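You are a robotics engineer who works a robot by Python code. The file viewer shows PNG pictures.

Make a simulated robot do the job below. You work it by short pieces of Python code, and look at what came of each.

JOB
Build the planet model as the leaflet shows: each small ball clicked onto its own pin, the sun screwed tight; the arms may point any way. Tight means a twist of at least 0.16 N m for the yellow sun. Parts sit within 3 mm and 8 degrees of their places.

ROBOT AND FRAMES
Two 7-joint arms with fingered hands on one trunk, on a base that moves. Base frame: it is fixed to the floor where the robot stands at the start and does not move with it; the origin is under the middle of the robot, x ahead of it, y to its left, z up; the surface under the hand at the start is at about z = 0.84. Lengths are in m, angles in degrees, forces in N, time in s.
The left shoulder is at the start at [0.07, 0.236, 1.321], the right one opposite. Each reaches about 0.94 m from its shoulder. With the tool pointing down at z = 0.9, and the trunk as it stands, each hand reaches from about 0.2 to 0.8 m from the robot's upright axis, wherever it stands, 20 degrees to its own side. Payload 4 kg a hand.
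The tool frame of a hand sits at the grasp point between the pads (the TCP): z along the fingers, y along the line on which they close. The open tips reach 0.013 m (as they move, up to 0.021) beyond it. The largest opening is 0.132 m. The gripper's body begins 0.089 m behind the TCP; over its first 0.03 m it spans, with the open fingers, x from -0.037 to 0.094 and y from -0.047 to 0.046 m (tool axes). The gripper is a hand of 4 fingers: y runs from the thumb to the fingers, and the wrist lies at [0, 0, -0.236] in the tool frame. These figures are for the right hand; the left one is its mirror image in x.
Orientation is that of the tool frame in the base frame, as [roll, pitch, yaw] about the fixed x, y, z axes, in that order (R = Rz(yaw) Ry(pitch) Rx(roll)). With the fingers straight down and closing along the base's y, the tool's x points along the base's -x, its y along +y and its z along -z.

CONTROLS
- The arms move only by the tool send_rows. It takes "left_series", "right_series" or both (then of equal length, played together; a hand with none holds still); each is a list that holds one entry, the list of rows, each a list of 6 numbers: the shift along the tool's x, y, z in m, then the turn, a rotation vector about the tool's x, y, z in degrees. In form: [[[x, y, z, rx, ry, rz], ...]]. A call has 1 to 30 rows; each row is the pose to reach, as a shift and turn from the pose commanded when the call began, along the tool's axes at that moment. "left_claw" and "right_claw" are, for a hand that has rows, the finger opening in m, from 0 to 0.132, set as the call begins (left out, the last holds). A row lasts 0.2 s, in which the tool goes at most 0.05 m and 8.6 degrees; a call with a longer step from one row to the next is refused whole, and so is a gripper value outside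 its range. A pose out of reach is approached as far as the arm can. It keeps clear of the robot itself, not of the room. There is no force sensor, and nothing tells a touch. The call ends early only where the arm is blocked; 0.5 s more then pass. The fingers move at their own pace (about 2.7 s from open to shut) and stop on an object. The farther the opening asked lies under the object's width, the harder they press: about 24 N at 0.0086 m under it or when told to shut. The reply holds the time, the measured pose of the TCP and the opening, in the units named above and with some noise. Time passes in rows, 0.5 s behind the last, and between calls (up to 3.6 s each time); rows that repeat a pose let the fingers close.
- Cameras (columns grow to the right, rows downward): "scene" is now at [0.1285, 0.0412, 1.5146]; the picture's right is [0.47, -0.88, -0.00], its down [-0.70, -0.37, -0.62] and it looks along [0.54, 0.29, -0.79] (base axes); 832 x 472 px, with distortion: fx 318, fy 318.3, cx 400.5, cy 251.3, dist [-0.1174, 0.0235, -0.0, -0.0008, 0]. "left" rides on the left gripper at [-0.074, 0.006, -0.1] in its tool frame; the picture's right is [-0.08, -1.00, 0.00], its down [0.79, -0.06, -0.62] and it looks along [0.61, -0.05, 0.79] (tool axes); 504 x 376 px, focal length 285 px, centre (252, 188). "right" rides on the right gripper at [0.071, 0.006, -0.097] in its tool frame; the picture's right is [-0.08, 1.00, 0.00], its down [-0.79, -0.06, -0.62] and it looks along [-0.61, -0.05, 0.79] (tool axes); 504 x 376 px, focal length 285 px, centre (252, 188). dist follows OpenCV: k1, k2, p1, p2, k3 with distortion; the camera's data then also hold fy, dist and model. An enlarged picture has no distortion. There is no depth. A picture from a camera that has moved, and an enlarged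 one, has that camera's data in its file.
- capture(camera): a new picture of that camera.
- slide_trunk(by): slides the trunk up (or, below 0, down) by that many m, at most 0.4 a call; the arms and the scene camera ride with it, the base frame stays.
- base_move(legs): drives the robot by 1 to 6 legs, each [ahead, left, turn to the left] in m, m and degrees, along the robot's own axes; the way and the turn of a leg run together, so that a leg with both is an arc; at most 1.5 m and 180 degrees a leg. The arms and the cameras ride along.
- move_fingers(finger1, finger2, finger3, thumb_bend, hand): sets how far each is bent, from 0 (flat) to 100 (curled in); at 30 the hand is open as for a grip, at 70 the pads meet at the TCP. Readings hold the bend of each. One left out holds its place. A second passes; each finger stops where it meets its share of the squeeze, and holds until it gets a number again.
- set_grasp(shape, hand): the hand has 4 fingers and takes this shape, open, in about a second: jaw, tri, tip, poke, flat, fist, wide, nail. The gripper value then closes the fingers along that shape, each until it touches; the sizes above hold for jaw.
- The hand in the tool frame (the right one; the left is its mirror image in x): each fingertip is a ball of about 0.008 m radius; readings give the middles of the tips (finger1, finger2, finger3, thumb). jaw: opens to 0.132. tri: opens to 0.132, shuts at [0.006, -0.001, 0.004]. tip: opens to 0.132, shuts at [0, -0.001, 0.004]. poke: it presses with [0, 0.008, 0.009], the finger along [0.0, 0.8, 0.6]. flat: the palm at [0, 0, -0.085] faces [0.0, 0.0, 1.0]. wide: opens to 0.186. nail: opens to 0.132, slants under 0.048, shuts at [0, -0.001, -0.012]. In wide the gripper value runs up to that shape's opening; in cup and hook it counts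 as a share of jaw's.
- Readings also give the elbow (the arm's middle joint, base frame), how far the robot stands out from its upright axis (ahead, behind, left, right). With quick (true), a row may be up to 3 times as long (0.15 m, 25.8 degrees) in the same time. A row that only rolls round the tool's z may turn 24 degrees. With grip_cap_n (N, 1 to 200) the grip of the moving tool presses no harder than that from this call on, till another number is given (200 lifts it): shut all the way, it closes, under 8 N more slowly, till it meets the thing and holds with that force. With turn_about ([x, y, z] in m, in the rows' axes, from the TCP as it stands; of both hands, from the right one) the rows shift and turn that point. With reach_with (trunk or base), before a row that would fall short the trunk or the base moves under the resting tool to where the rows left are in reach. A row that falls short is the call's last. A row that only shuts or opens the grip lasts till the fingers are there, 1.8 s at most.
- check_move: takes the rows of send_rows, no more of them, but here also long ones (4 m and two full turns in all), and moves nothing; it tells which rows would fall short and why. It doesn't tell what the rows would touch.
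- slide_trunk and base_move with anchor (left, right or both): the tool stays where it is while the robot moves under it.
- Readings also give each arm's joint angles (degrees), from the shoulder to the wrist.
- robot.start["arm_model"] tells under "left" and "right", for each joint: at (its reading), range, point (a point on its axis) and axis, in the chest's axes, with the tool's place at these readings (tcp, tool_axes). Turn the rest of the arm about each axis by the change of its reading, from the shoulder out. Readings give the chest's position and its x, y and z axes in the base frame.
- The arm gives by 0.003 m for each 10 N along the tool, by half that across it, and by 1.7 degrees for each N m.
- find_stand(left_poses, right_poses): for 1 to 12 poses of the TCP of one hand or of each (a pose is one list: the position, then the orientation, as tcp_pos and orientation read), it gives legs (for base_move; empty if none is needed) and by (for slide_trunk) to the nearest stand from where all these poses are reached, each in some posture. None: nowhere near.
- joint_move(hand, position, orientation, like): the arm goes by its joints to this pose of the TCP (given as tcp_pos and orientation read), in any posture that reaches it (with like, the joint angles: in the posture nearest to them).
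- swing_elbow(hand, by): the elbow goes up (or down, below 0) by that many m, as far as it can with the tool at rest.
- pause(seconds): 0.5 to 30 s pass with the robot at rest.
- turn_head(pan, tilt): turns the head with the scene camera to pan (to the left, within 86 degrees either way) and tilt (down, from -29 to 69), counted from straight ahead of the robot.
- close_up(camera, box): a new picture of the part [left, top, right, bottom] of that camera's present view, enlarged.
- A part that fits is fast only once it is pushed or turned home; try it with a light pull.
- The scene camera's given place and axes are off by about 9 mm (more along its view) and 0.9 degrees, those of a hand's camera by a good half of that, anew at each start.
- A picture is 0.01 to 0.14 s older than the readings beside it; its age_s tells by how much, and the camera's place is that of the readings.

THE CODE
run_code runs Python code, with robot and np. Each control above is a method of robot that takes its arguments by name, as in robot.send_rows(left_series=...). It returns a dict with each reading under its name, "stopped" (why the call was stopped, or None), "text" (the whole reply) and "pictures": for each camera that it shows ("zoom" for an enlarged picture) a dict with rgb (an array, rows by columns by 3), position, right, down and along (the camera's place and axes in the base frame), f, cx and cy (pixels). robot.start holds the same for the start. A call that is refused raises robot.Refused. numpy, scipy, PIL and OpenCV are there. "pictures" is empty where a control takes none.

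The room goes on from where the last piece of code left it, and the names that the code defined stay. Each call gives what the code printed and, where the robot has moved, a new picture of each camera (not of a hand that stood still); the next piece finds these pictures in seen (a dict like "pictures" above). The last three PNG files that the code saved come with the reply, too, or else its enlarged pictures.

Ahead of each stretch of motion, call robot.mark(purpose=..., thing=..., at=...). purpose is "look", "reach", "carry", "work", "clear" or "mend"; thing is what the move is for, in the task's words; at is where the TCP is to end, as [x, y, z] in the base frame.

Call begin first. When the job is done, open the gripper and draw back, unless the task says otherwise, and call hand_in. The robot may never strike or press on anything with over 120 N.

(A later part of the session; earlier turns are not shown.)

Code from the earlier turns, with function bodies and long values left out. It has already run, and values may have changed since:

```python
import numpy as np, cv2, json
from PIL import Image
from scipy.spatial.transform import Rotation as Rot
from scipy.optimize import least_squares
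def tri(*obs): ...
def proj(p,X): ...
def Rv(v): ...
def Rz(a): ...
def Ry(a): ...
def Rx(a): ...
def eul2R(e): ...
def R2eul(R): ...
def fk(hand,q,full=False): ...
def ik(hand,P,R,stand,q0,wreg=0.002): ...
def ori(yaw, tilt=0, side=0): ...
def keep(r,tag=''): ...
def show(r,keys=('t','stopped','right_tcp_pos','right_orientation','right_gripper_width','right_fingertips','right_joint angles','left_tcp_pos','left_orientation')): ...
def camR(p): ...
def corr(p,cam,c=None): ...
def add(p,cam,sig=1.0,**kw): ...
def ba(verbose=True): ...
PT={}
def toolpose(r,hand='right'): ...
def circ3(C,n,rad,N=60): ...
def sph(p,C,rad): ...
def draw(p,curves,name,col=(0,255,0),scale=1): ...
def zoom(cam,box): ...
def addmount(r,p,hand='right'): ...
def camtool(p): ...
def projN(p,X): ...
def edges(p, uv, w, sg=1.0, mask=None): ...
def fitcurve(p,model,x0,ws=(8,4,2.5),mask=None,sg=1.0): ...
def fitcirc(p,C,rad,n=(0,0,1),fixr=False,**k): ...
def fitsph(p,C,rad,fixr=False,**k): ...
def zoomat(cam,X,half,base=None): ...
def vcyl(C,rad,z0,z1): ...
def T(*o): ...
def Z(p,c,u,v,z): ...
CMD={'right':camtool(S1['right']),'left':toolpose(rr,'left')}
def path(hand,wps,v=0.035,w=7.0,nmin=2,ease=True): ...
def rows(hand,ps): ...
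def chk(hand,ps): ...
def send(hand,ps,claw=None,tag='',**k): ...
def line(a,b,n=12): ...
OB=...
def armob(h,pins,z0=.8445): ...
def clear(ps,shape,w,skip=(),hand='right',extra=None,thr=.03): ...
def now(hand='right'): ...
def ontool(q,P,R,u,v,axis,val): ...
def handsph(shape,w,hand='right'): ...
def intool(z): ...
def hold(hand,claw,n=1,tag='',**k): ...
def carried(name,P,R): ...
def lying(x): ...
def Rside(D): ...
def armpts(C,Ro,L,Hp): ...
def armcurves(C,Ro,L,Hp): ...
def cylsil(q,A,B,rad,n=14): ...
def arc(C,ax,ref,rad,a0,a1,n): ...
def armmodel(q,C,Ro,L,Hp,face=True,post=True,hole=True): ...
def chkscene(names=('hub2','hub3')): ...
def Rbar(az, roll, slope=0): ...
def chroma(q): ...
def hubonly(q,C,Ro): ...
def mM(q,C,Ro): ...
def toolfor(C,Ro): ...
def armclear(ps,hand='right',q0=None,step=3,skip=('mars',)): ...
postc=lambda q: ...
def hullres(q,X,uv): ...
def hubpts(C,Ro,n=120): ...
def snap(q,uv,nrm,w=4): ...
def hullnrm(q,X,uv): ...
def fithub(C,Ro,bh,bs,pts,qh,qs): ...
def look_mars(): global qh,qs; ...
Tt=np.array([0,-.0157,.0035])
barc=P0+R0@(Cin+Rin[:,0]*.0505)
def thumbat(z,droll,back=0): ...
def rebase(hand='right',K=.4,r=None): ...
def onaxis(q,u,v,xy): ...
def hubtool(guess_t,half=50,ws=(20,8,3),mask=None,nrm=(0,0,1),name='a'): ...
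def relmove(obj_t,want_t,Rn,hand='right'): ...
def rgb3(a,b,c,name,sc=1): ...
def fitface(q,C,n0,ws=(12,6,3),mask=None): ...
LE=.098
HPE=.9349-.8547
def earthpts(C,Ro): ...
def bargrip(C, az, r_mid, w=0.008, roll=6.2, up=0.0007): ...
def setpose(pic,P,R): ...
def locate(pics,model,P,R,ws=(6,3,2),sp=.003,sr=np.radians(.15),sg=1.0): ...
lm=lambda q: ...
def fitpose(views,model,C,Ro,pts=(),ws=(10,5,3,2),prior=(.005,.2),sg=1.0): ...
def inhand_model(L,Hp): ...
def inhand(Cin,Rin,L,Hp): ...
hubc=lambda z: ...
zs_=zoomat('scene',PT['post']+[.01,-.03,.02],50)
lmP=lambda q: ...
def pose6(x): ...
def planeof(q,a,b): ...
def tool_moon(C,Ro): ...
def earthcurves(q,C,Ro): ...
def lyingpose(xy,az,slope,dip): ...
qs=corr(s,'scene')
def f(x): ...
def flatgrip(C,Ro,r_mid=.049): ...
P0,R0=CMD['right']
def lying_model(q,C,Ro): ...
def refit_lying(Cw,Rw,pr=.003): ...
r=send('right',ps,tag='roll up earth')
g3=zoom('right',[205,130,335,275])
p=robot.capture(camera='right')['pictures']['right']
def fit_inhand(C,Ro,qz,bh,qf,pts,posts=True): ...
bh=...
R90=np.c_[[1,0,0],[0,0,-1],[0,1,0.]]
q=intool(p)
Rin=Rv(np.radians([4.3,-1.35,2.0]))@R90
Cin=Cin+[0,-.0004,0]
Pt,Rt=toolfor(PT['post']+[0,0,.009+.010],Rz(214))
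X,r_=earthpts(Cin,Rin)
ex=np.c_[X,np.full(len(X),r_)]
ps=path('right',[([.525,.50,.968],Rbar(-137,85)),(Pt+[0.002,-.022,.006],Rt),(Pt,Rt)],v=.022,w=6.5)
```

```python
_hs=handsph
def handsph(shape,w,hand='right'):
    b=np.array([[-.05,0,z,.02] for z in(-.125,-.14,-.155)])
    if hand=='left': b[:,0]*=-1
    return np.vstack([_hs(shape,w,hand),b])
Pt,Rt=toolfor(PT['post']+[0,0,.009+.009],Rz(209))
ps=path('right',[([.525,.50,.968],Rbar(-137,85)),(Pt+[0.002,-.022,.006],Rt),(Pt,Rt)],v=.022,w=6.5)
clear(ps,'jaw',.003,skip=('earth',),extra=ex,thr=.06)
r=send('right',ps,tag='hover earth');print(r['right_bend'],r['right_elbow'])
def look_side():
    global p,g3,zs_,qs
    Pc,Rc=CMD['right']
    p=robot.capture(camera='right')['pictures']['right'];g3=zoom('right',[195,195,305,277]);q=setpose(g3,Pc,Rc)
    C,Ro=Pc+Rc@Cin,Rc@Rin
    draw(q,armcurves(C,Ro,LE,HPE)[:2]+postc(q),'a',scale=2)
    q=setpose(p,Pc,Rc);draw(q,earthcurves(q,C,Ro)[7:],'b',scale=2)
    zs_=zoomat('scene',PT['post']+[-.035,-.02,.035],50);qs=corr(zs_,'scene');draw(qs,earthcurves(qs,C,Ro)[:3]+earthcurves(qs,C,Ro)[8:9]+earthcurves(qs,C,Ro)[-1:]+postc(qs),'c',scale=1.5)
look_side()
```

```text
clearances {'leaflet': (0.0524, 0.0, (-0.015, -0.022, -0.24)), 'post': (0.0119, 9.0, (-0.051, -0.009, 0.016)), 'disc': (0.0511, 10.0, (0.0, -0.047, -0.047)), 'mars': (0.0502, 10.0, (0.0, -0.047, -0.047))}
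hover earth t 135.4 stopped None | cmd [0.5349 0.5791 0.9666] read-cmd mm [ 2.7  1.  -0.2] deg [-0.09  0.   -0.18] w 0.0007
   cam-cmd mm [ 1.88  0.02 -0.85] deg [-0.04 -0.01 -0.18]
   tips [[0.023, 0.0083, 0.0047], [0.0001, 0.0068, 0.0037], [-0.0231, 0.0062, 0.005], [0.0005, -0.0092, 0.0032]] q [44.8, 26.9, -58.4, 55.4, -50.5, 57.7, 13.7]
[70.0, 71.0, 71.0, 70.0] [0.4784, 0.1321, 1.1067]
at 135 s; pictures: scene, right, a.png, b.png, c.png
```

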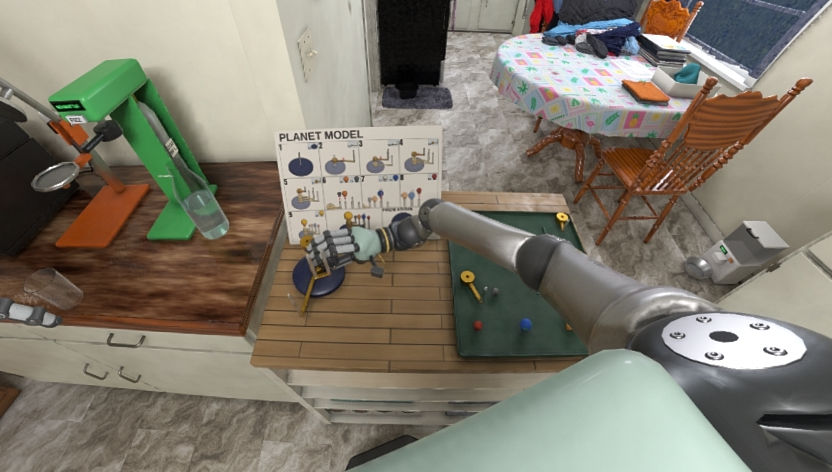

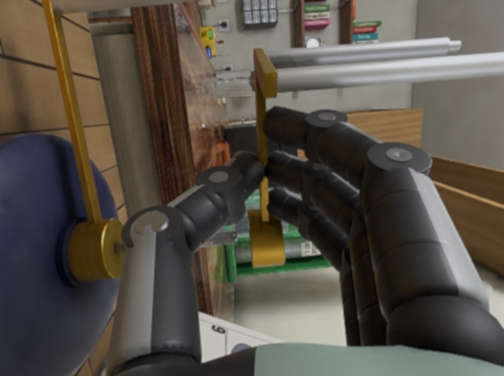

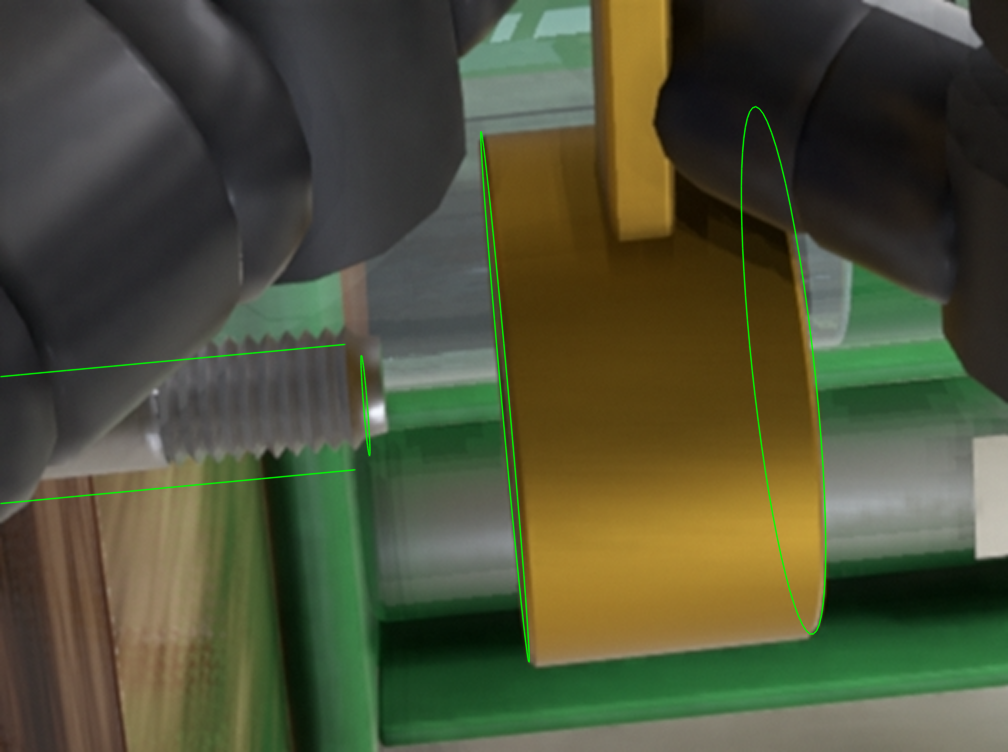

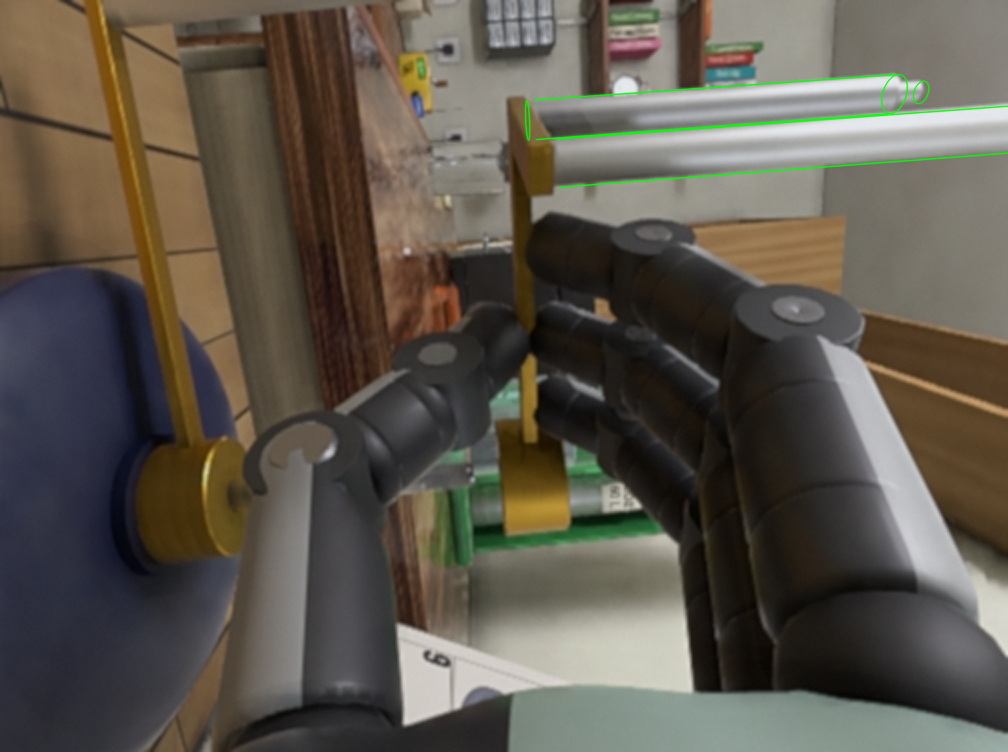

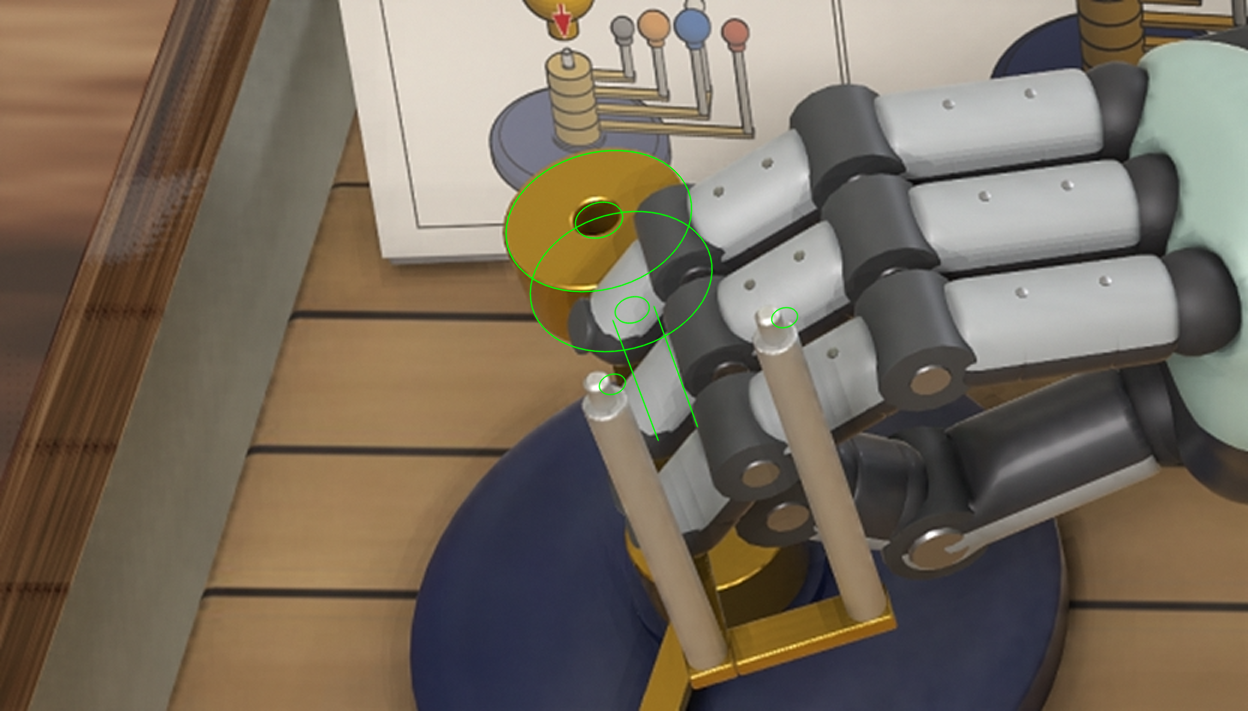

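```python
def jointfit(bh,post_uv,spts,hpts):
    Pc,Rc=CMD['right'];C0_,R0_=Pc+Rc@Cin,Rc@Rin;bh=np.array(bh,float);x=np.zeros(12)
    def un(x): return C0_+x[:3],Rv(x[3:6])@R0_,Pc+x[6:9],Rv(x[9:12])@Rc
    for it in range(3):
        def f(y):
            x=y-.01;C,Ro,P_,R_=un(x);qz=setpose(g3,P_,R_);qf=setpose(p,P_,R_)
            res=[hullres(qz,hubpts(C,Ro),bh),(proj(qz,PT['post'])-post_uv)*2,x[6:9]/.0012,x[9:]/np.radians(.12)]
            res+=[proj(qs,C+Ro@np.array(X))-np.array(uv) for X,uv in spts]+[(proj(qf,C+Ro@np.array(X))-np.array(uv))*1.0 for X,uv in hpts]
            return np.concatenate(res)
        s=least_squares(f,x+.01,x_scale=[1e-3]*3+[.02]*3+[1e-3]*3+[.002]*3,diff_step=1e-4,loss='soft_l1');x=s.x-.01
        C,Ro,P_,R_=un(x);qz=setpose(g3,P_,R_);bh=snap(qz,bh,hullnrm(qz,hubpts(C,Ro),bh),2)
    print(np.round(s.fun,1));print('hand d',x[6:9]*1e3,np.degrees(x[9:]),'bottom-post mm',(C-Ro[:,2]*.009-PT['post'])*1e3,'axis deg',np.degrees(Ro[:2,2]))
    return C,Ro,P_,R_
bh=np.array([(510,133),(550,130),(585,127),(484,170),(492,270),(503,400),(514,520),(526,630),(560,665),(660,654),(760,642),(795,638),(821,590),(824,500),(819,400),(806,290)])/2
C,Ro,P_,R_=jointfit(bh,np.array((383,385))/2,[((0,0,.009),np.array((597,216))/1.5),((LE,0,HPE),np.array((597,381))/1.5),((LE,.028,HPE+.004),np.array((768,316))/1.5)],[((LE,0,HPE),np.array((921,91))/2),((LE,.032,0),np.array((541,169))/2)])
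```

```text
[-0.1 -0.3 -0.3  0.1  0.3 -0.3  0.2 -1.2 -0.1 -0.  -0.2 -0.2  0.5 -0.6 -0.3 -0.3 -0.1  0.   1.4  1.1 -1.  -0.6  0.4 -0.2 -0.3 -0.2 -0.   0.3  0.5  0.1 -3.4
  0.5  0.4  0.1]
hand d [ 1.6734  1.3766 -1.2188] [-0.0699  0.0502 -0.0256] bottom-post mm [1.9867 1.3352 7.6877] axis deg [-0.1496  0.3678]
at 135 s; pictures: none, as the robot has not moved
```

```python
chkscene(('hub3',))
CMD['right']=(P_,R_);Cin,Rin=R_.T@(C-P_),R_.T@Ro
az=np.degrees(np.arctan2(Ro[1,0],Ro[0,0]))
# bar end very slightly up, so that the hub leads and cannot cant
Pt,Rt=toolfor(PT['post']+[0,0,.009+.003],Rz(az)@Ry(-.7))
ps=path('right',[(Pt,Rt)],v=.003,w=1)+[(Pt-[0,0,z],Rt) for z in(.001,.003,.005,.008,.011)]
r=send('right',ps,tag='start on post')
look_side()
```

```text
hub3 [-0.3  0.2  0. ] (np.float64(0.016740163881948017), (81, 90, 0.22)) 0.032
start on post t 137.9 stopped None | cmd [0.5346 0.5791 0.9502] read-cmd mm [ 2.2 -1.4  2.7] deg [ 0.12 -0.13 -0.13] w 0.0007
   cam-cmd mm [-1.51  0.12  1.86] deg [ 0.18 -0.08 -0.14]
   tips [[0.0234, 0.0074, 0.0044], [0.0001, 0.0068, 0.0037], [-0.0231, 0.0062, 0.005], [0.0005, -0.0092, 0.0032]] q [45.1, 25.9, -60.7, 52.3, -49.8, 60.4, 12.5]
at 138 s; pictures: scene, right, a.png, b.png, c.png
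```

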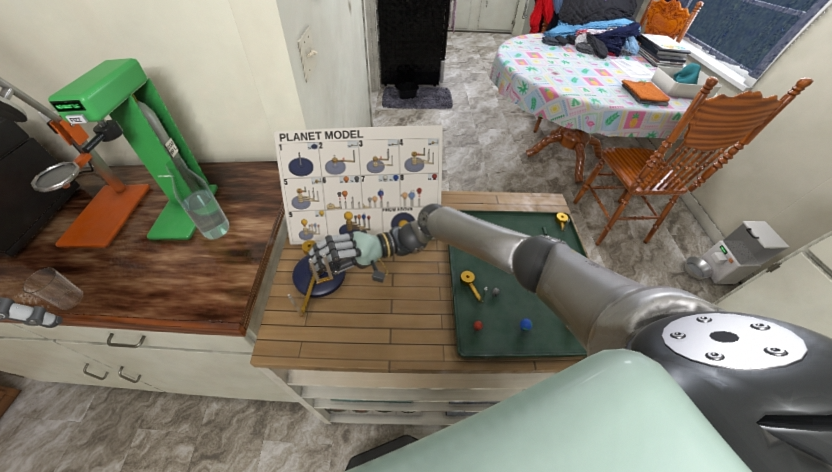

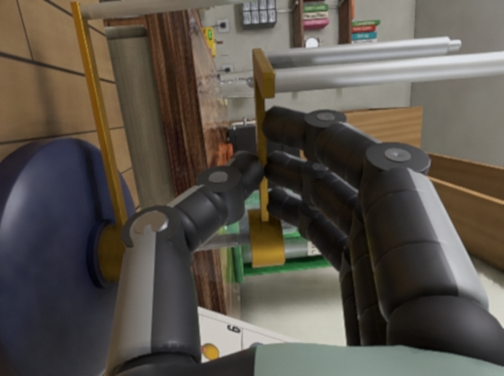

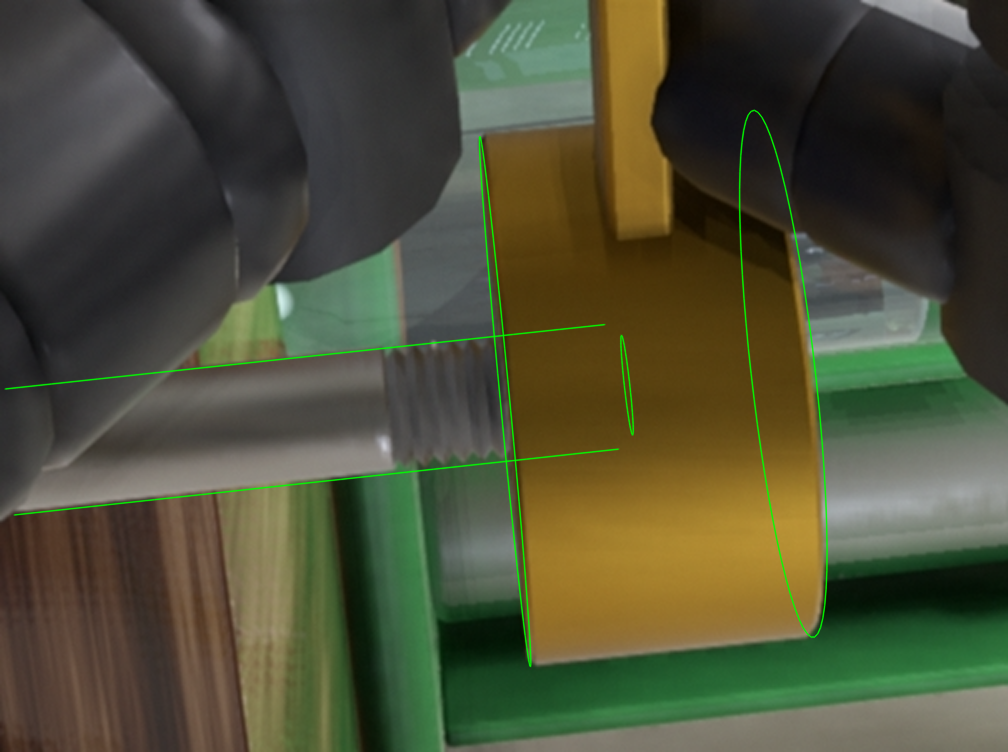

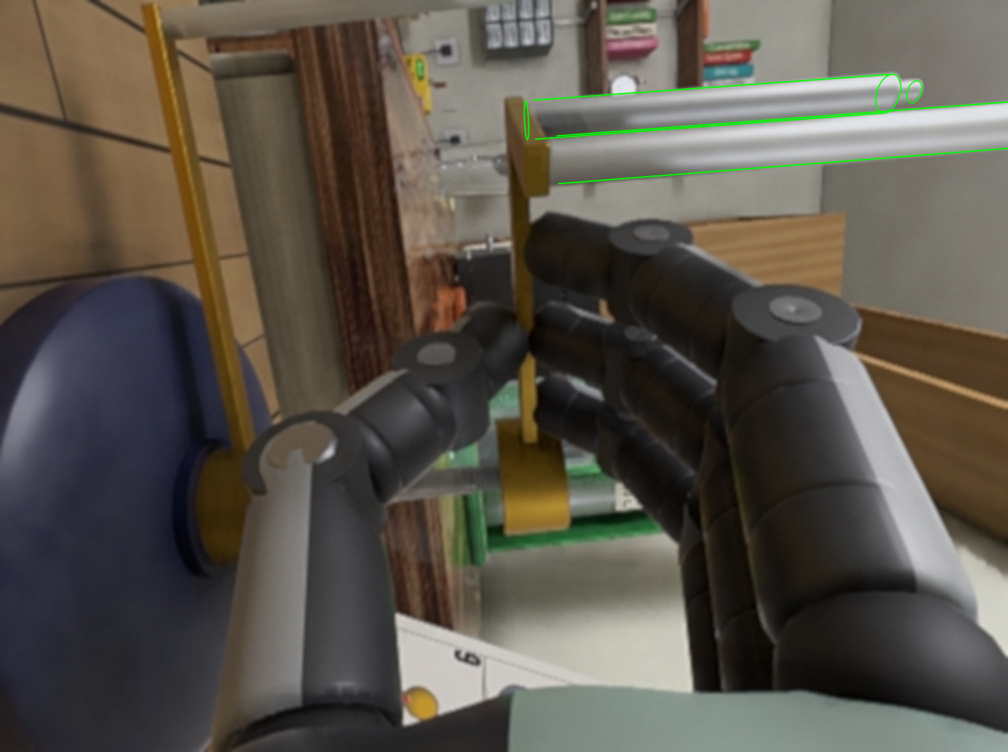

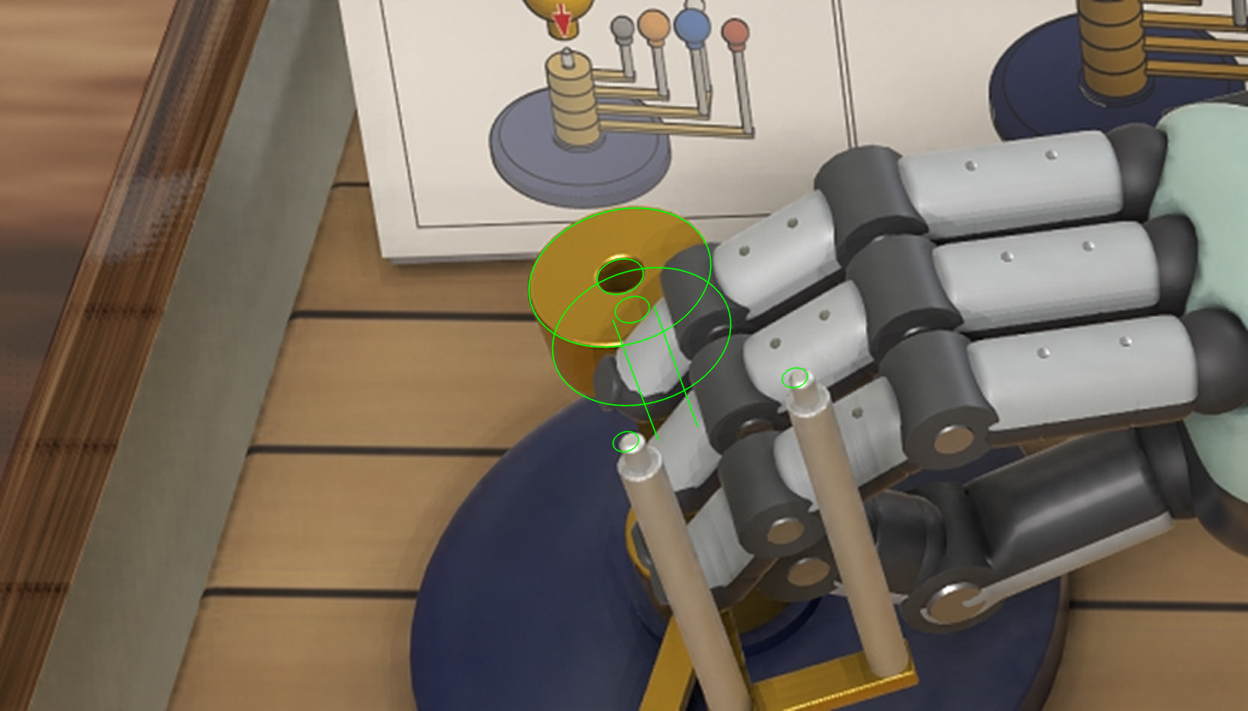

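```python
import inspect
print(P0,R0,barc,Tt)
look_side()
```

```text
[0.5984 0.3242 0.9037] [[-0.9266 -0.3749 -0.0302]
 [-0.3761  0.9229  0.0829]
 [-0.0032  0.0882 -0.9961]] [0.5286 0.5857 0.9291] [ 0.     -0.0157  0.0035]
at 138 s; pictures: a.png, b.png, c.png
```

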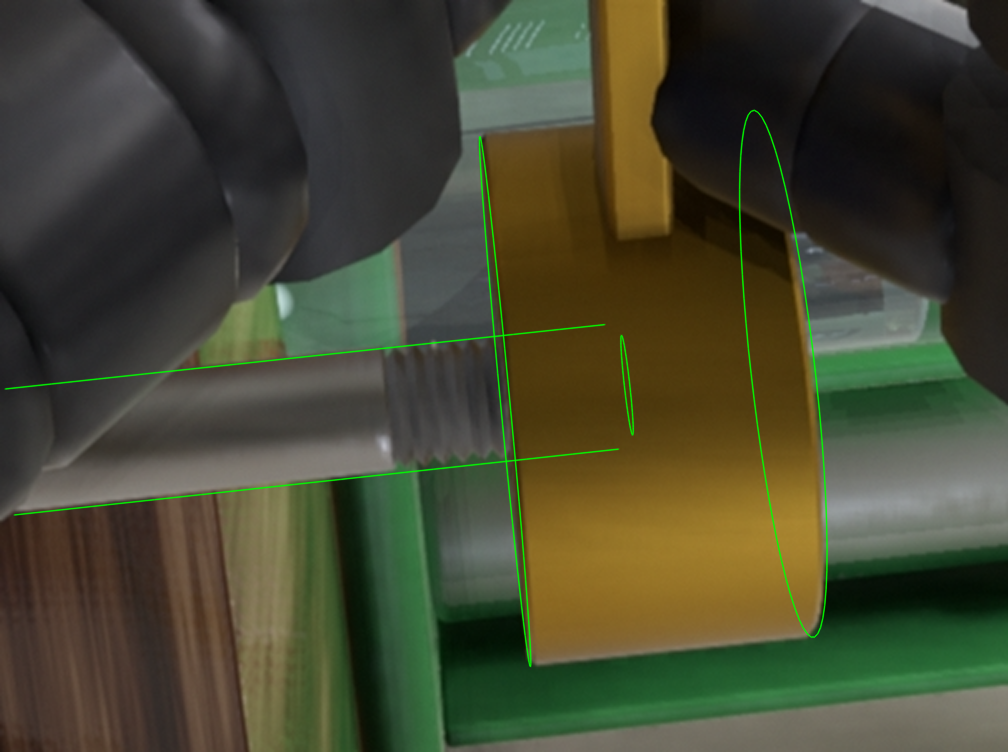

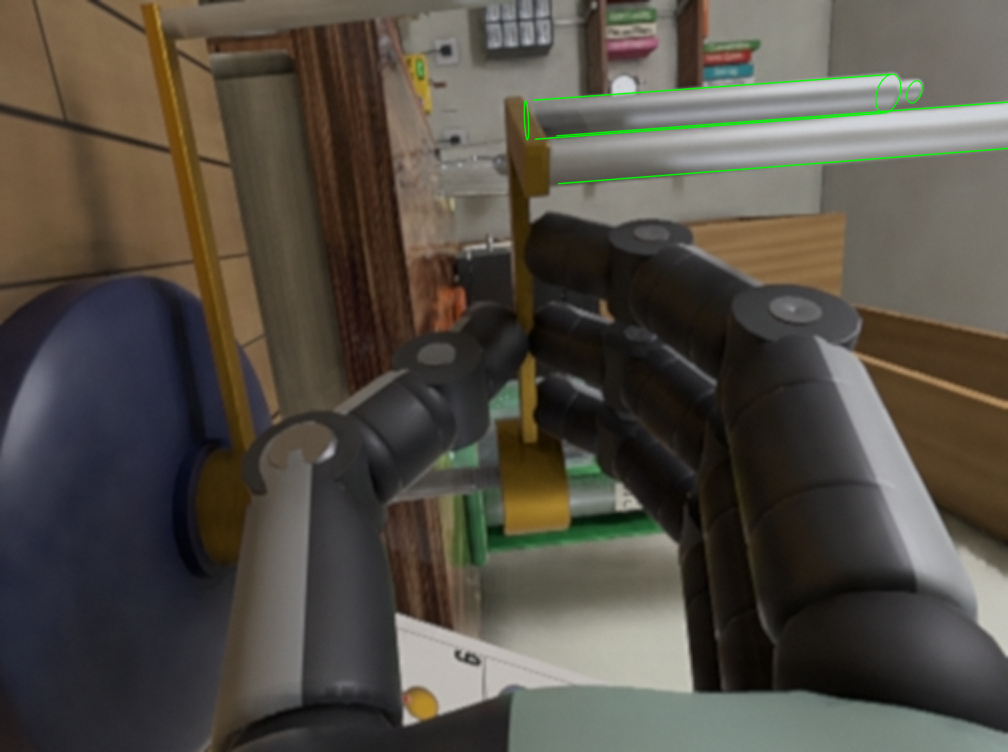

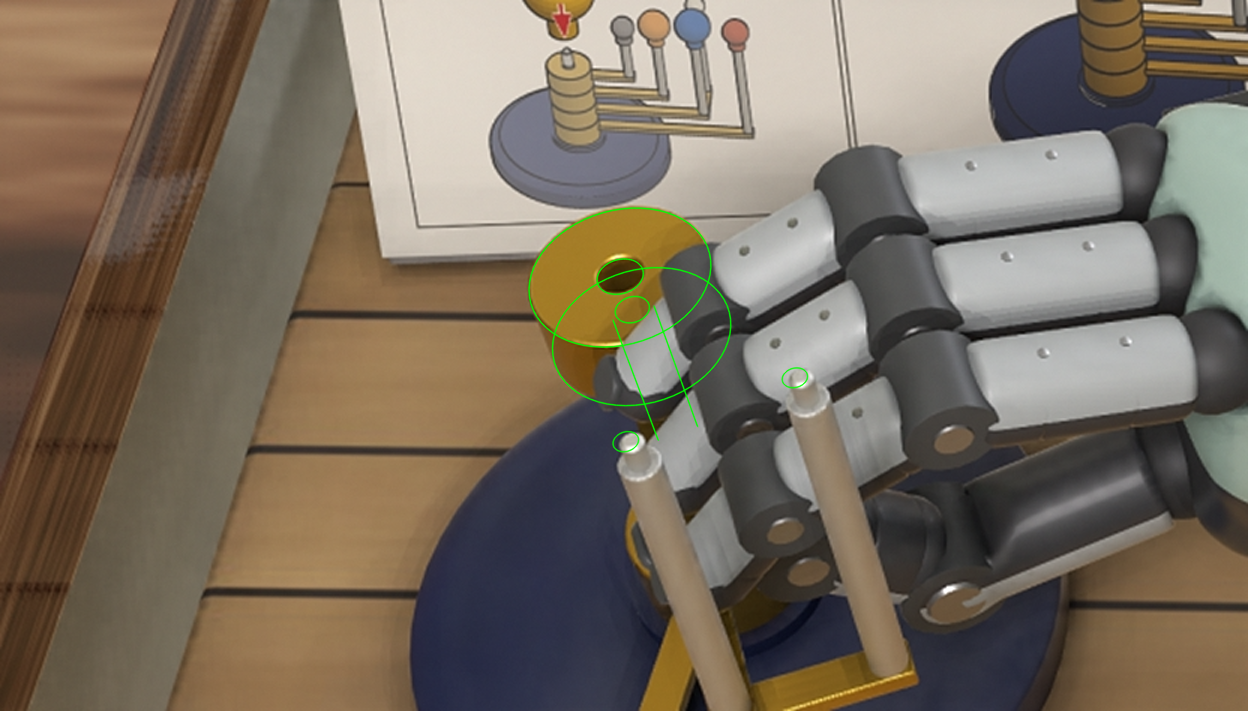

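```python
Pc,Rc=CMD['right'];C,Ro=Pc+Rc@Cin,Rc@Rin
print('C',C,'axis',Ro[:,2],'dir',np.degrees(np.arctan2(Ro[1,0],Ro[0,0])))
R0=Rc.copy();barc=C+Ro[:,0]*0.0485
print(barc,'thumb now',Pc+Rc@np.array([0,-.0157,.0035]))
for z,dr in((.93,0),(.915,10),(.9,28),(.889,40),(.884,45)):
    P_,R_=thumbat(z,dr);print(z,dr,P_,R_[:,2]);clear([(P_,R_)],'jaw',.012,skip=('earth',),thr=.04)
print(OB['mars'][0][[0,-1]],len(OB['mars'][0]))
```

```text
C [0.5748 0.6064 0.9494] axis [0.0108 0.0058 0.9999] dir -151.83242606210842
[0.5321 0.5835 0.95  ] thumb now [0.5325 0.5834 0.9348]
0.93 0 [0.5342 0.5792 0.9454] [-0.5035  0.8602  0.0812]
clearances {'mars': (0.0377, 0.0, (0.0, -0.037, -0.03)), 'post': (0.0179, 0.0, (-0.023, 0.014, 0.005)), 'disc': (0.0283, 0.0, (0.0, -0.049, -0.047))}
0.915 10 [0.5328 0.5815 0.931 ] [-0.4995  0.8613 -0.093 ]
clearances {'mars': (0.0332, 0.0, (0.0, -0.029, -0.019)), 'post': (0.0143, 0.0, (-0.023, 0.014, 0.005)), 'disc': (0.0228, 0.0, (0.0, -0.049, -0.047))}
0.9 28 [0.5302 0.5859 0.9158] [-0.4544  0.7979 -0.3961]
clearances {'mars': (0.0241, 0.0, (0.0, -0.016, 0.004)), 'post': (0.014, 0.0, (-0.023, 0.033, -0.016)), 'disc': (0.0265, 0.0, (0.0, -0.049, -0.047))}
0.889 40 [0.5286 0.5887 0.9038] [-0.3992  0.7115 -0.5783]
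clearances {'mars': (0.0159, 0.0, (0.0, -0.016, 0.004)), 'post': (0.0146, 0.0, (-0.023, 0.035, -0.022)), 'disc': (0.025, 0.0, (0.0, -0.016, 0.004))}
0.884 45 [0.528  0.5898 0.8982] [-0.3709  0.6661 -0.6471]
clearances {'mars': (0.0128, 0.0, (0.0, -0.016, 0.004)), 'post': (0.0154, 0.0, (-0.023, 0.038, -0.028)), 'disc': (0.02, 0.0, (0.0, -0.016, 0.004))}
[[0.5748 0.6199 0.8637]
 [0.4423 0.6041 0.9655]] 93
at 138 s; pictures: none, as the robot has not moved
```

```python
robot.mark(purpose='carry',thing='Earth arm (two pins) down the post',at=[0.531,0.585,0.925])
r=send('right',path('right',[(Pc+[0,0,-.004],Rc)],v=.003,nmin=2),tag='on 11 mm')
wps=[thumbat(.928,0),thumbat(.918,6),thumbat(.908,14)]
ps=[CMD['right']]*1+path('right',wps,v=.004,w=3)
print(len(ps));r=send('right',ps,claw=.011,tag='ride down')
p=robot.capture(camera='right')['pictures']['right'];Image.fromarray(p['rgb']).resize((1008,752)).save('a.png')
zs_=zoomat('scene',PT['post']+[-.035,-.02,0.0],60);qs=corr(zs_,'scene');draw(qs,postc(qs),'c',scale=1.5)
```

```text
on 11 mm t 138.6 stopped None | cmd [0.5346 0.5791 0.9462] read-cmd mm [-0.5  0.2  2.1] deg [ 0.31 -0.25 -0.23] w 0.0006
   cam-cmd mm [-1.21 -0.12  3.33] deg [ 0.38 -0.33 -0.25]
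   tips [[0.0234, 0.0074, 0.0044], [0.0001, 0.0068, 0.0037], [-0.0231, 0.0062, 0.005], [0.0005, -0.0092, 0.0032]] q [45.1, 25.6, -61.3, 51.7, -49.5, 61.0, 12.2]
9
ride down t 141.7 stopped None | cmd [0.5322 0.5825 0.9241] read-cmd mm [-1.4 -2.1  1.3] deg [-0.19 -0.19 -0.24] w 0.0092
   cam-cmd mm [-2.21 -0.78  0.85] deg [-0.11 -0.18 -0.16]
   tips [[0.023, 0.0119, 0.0039], [0.0001, 0.0112, 0.0041], [-0.022, 0.0117, 0.0052], [0.0009, -0.0142, 0.0042]] q [45.0, 29.0, -59.4, 61.1, -51.1, 43.1, 16.3]
at 142 s; pictures: scene, right, a.png, c.png
```

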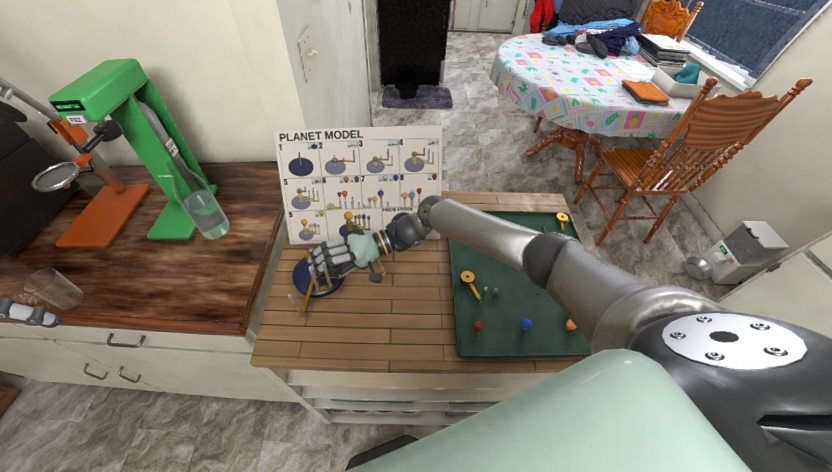

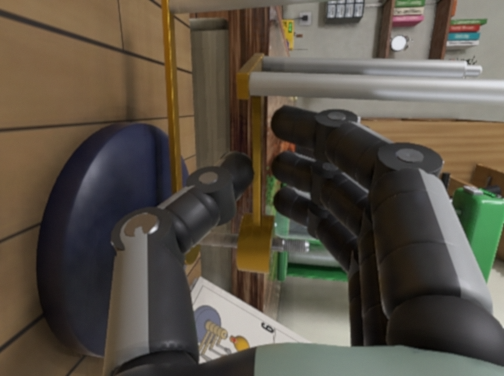

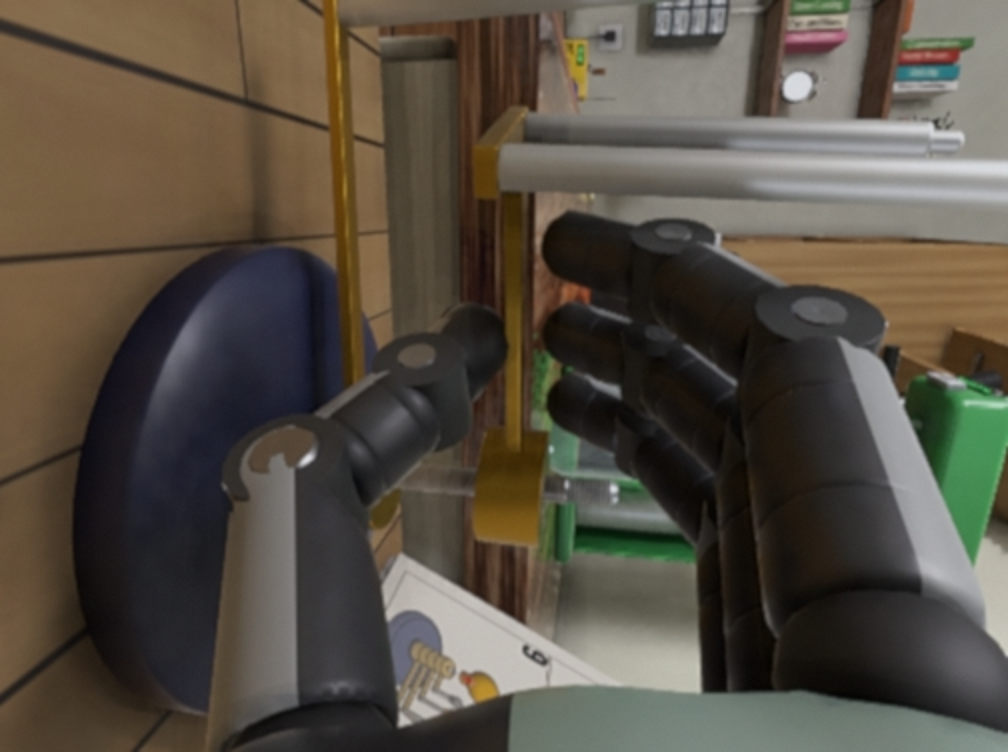

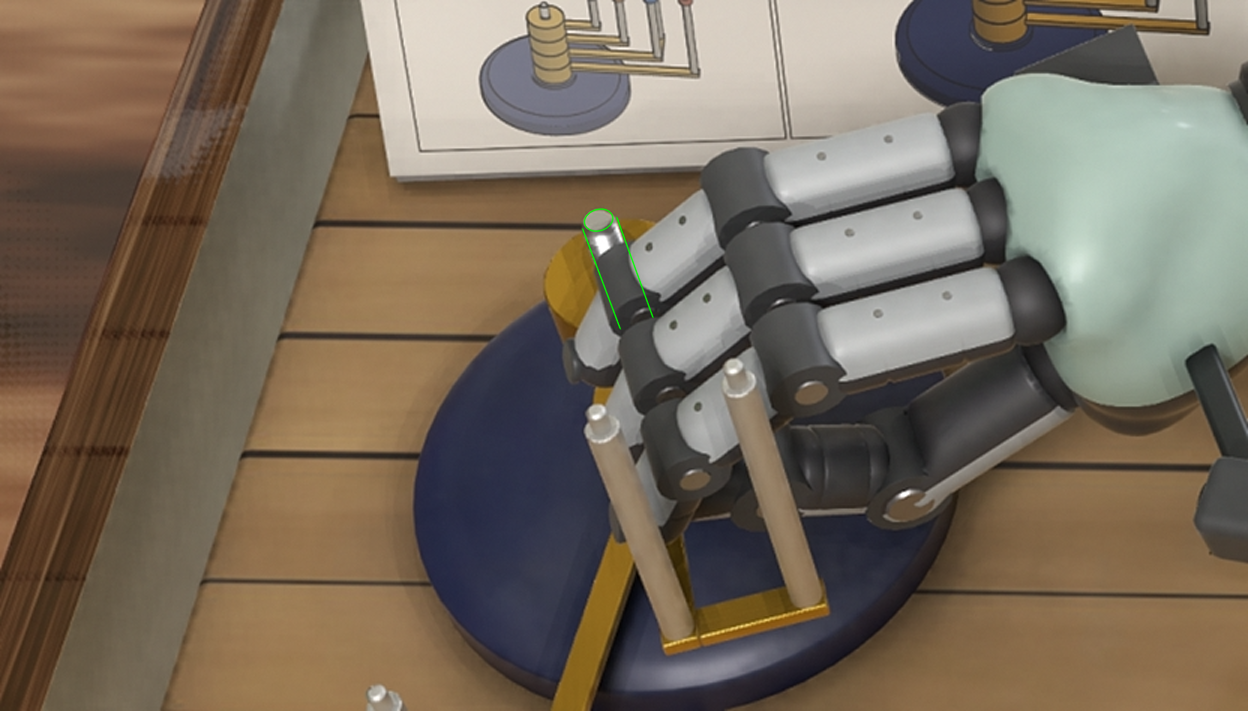

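```python
wps=[thumbat(.896,24),thumbat(.885,33),thumbat(.878,40)]
ps=path('right',wps,v=.005,w=4)
clear(ps,'jaw',.011,skip=('earth',),thr=.03)
robot.mark(purpose='carry',thing='Earth arm (two pins) down the post',at=np.round(wps[-1][0],3).tolist())
r=send('right',ps,tag='ride down 2')
p=robot.capture(camera='right')['pictures']['right'];Image.fromarray(p['rgb']).resize((1008,752)).save('a.png')
zs_=zoomat('scene',PT['post']+[-.035,-.02,-0.02],60);qs=corr(zs_,'scene');draw(qs,postc(qs)+[circ3(np.r_[PT['post'][:2],.8963],(0,0,1),.0169)],'c',scale=1.5)
```

```text
clearances {'mars': (0.0099, 8.0, (0.0, -0.015, 0.004)), 'post': (0.0127, 3.5, (-0.023, 0.032, -0.016)), 'disc': (0.0145, 8.0, (0.0, -0.015, 0.004))}
ride down 2 t 144.0 stopped None | cmd [0.5286 0.5887 0.8928] read-cmd mm [-0.7 -1.9  2.7] deg [0.33 0.11 0.07] w 0.01
   cam-cmd mm [-1.17 -0.81  0.47] deg [ 0.21  0.09 -0.03]
   tips [[0.0225, 0.0131, 0.0052], [0.0006, 0.0117, 0.0058], [-0.0232, 0.0128, 0.0047], [-0.0002, -0.0147, 0.0023]] q [50.5, 30.1, -63.0, 73.0, -55.5, 15.1, 26.6]
at 144 s; pictures: scene, right, a.png, c.png
```

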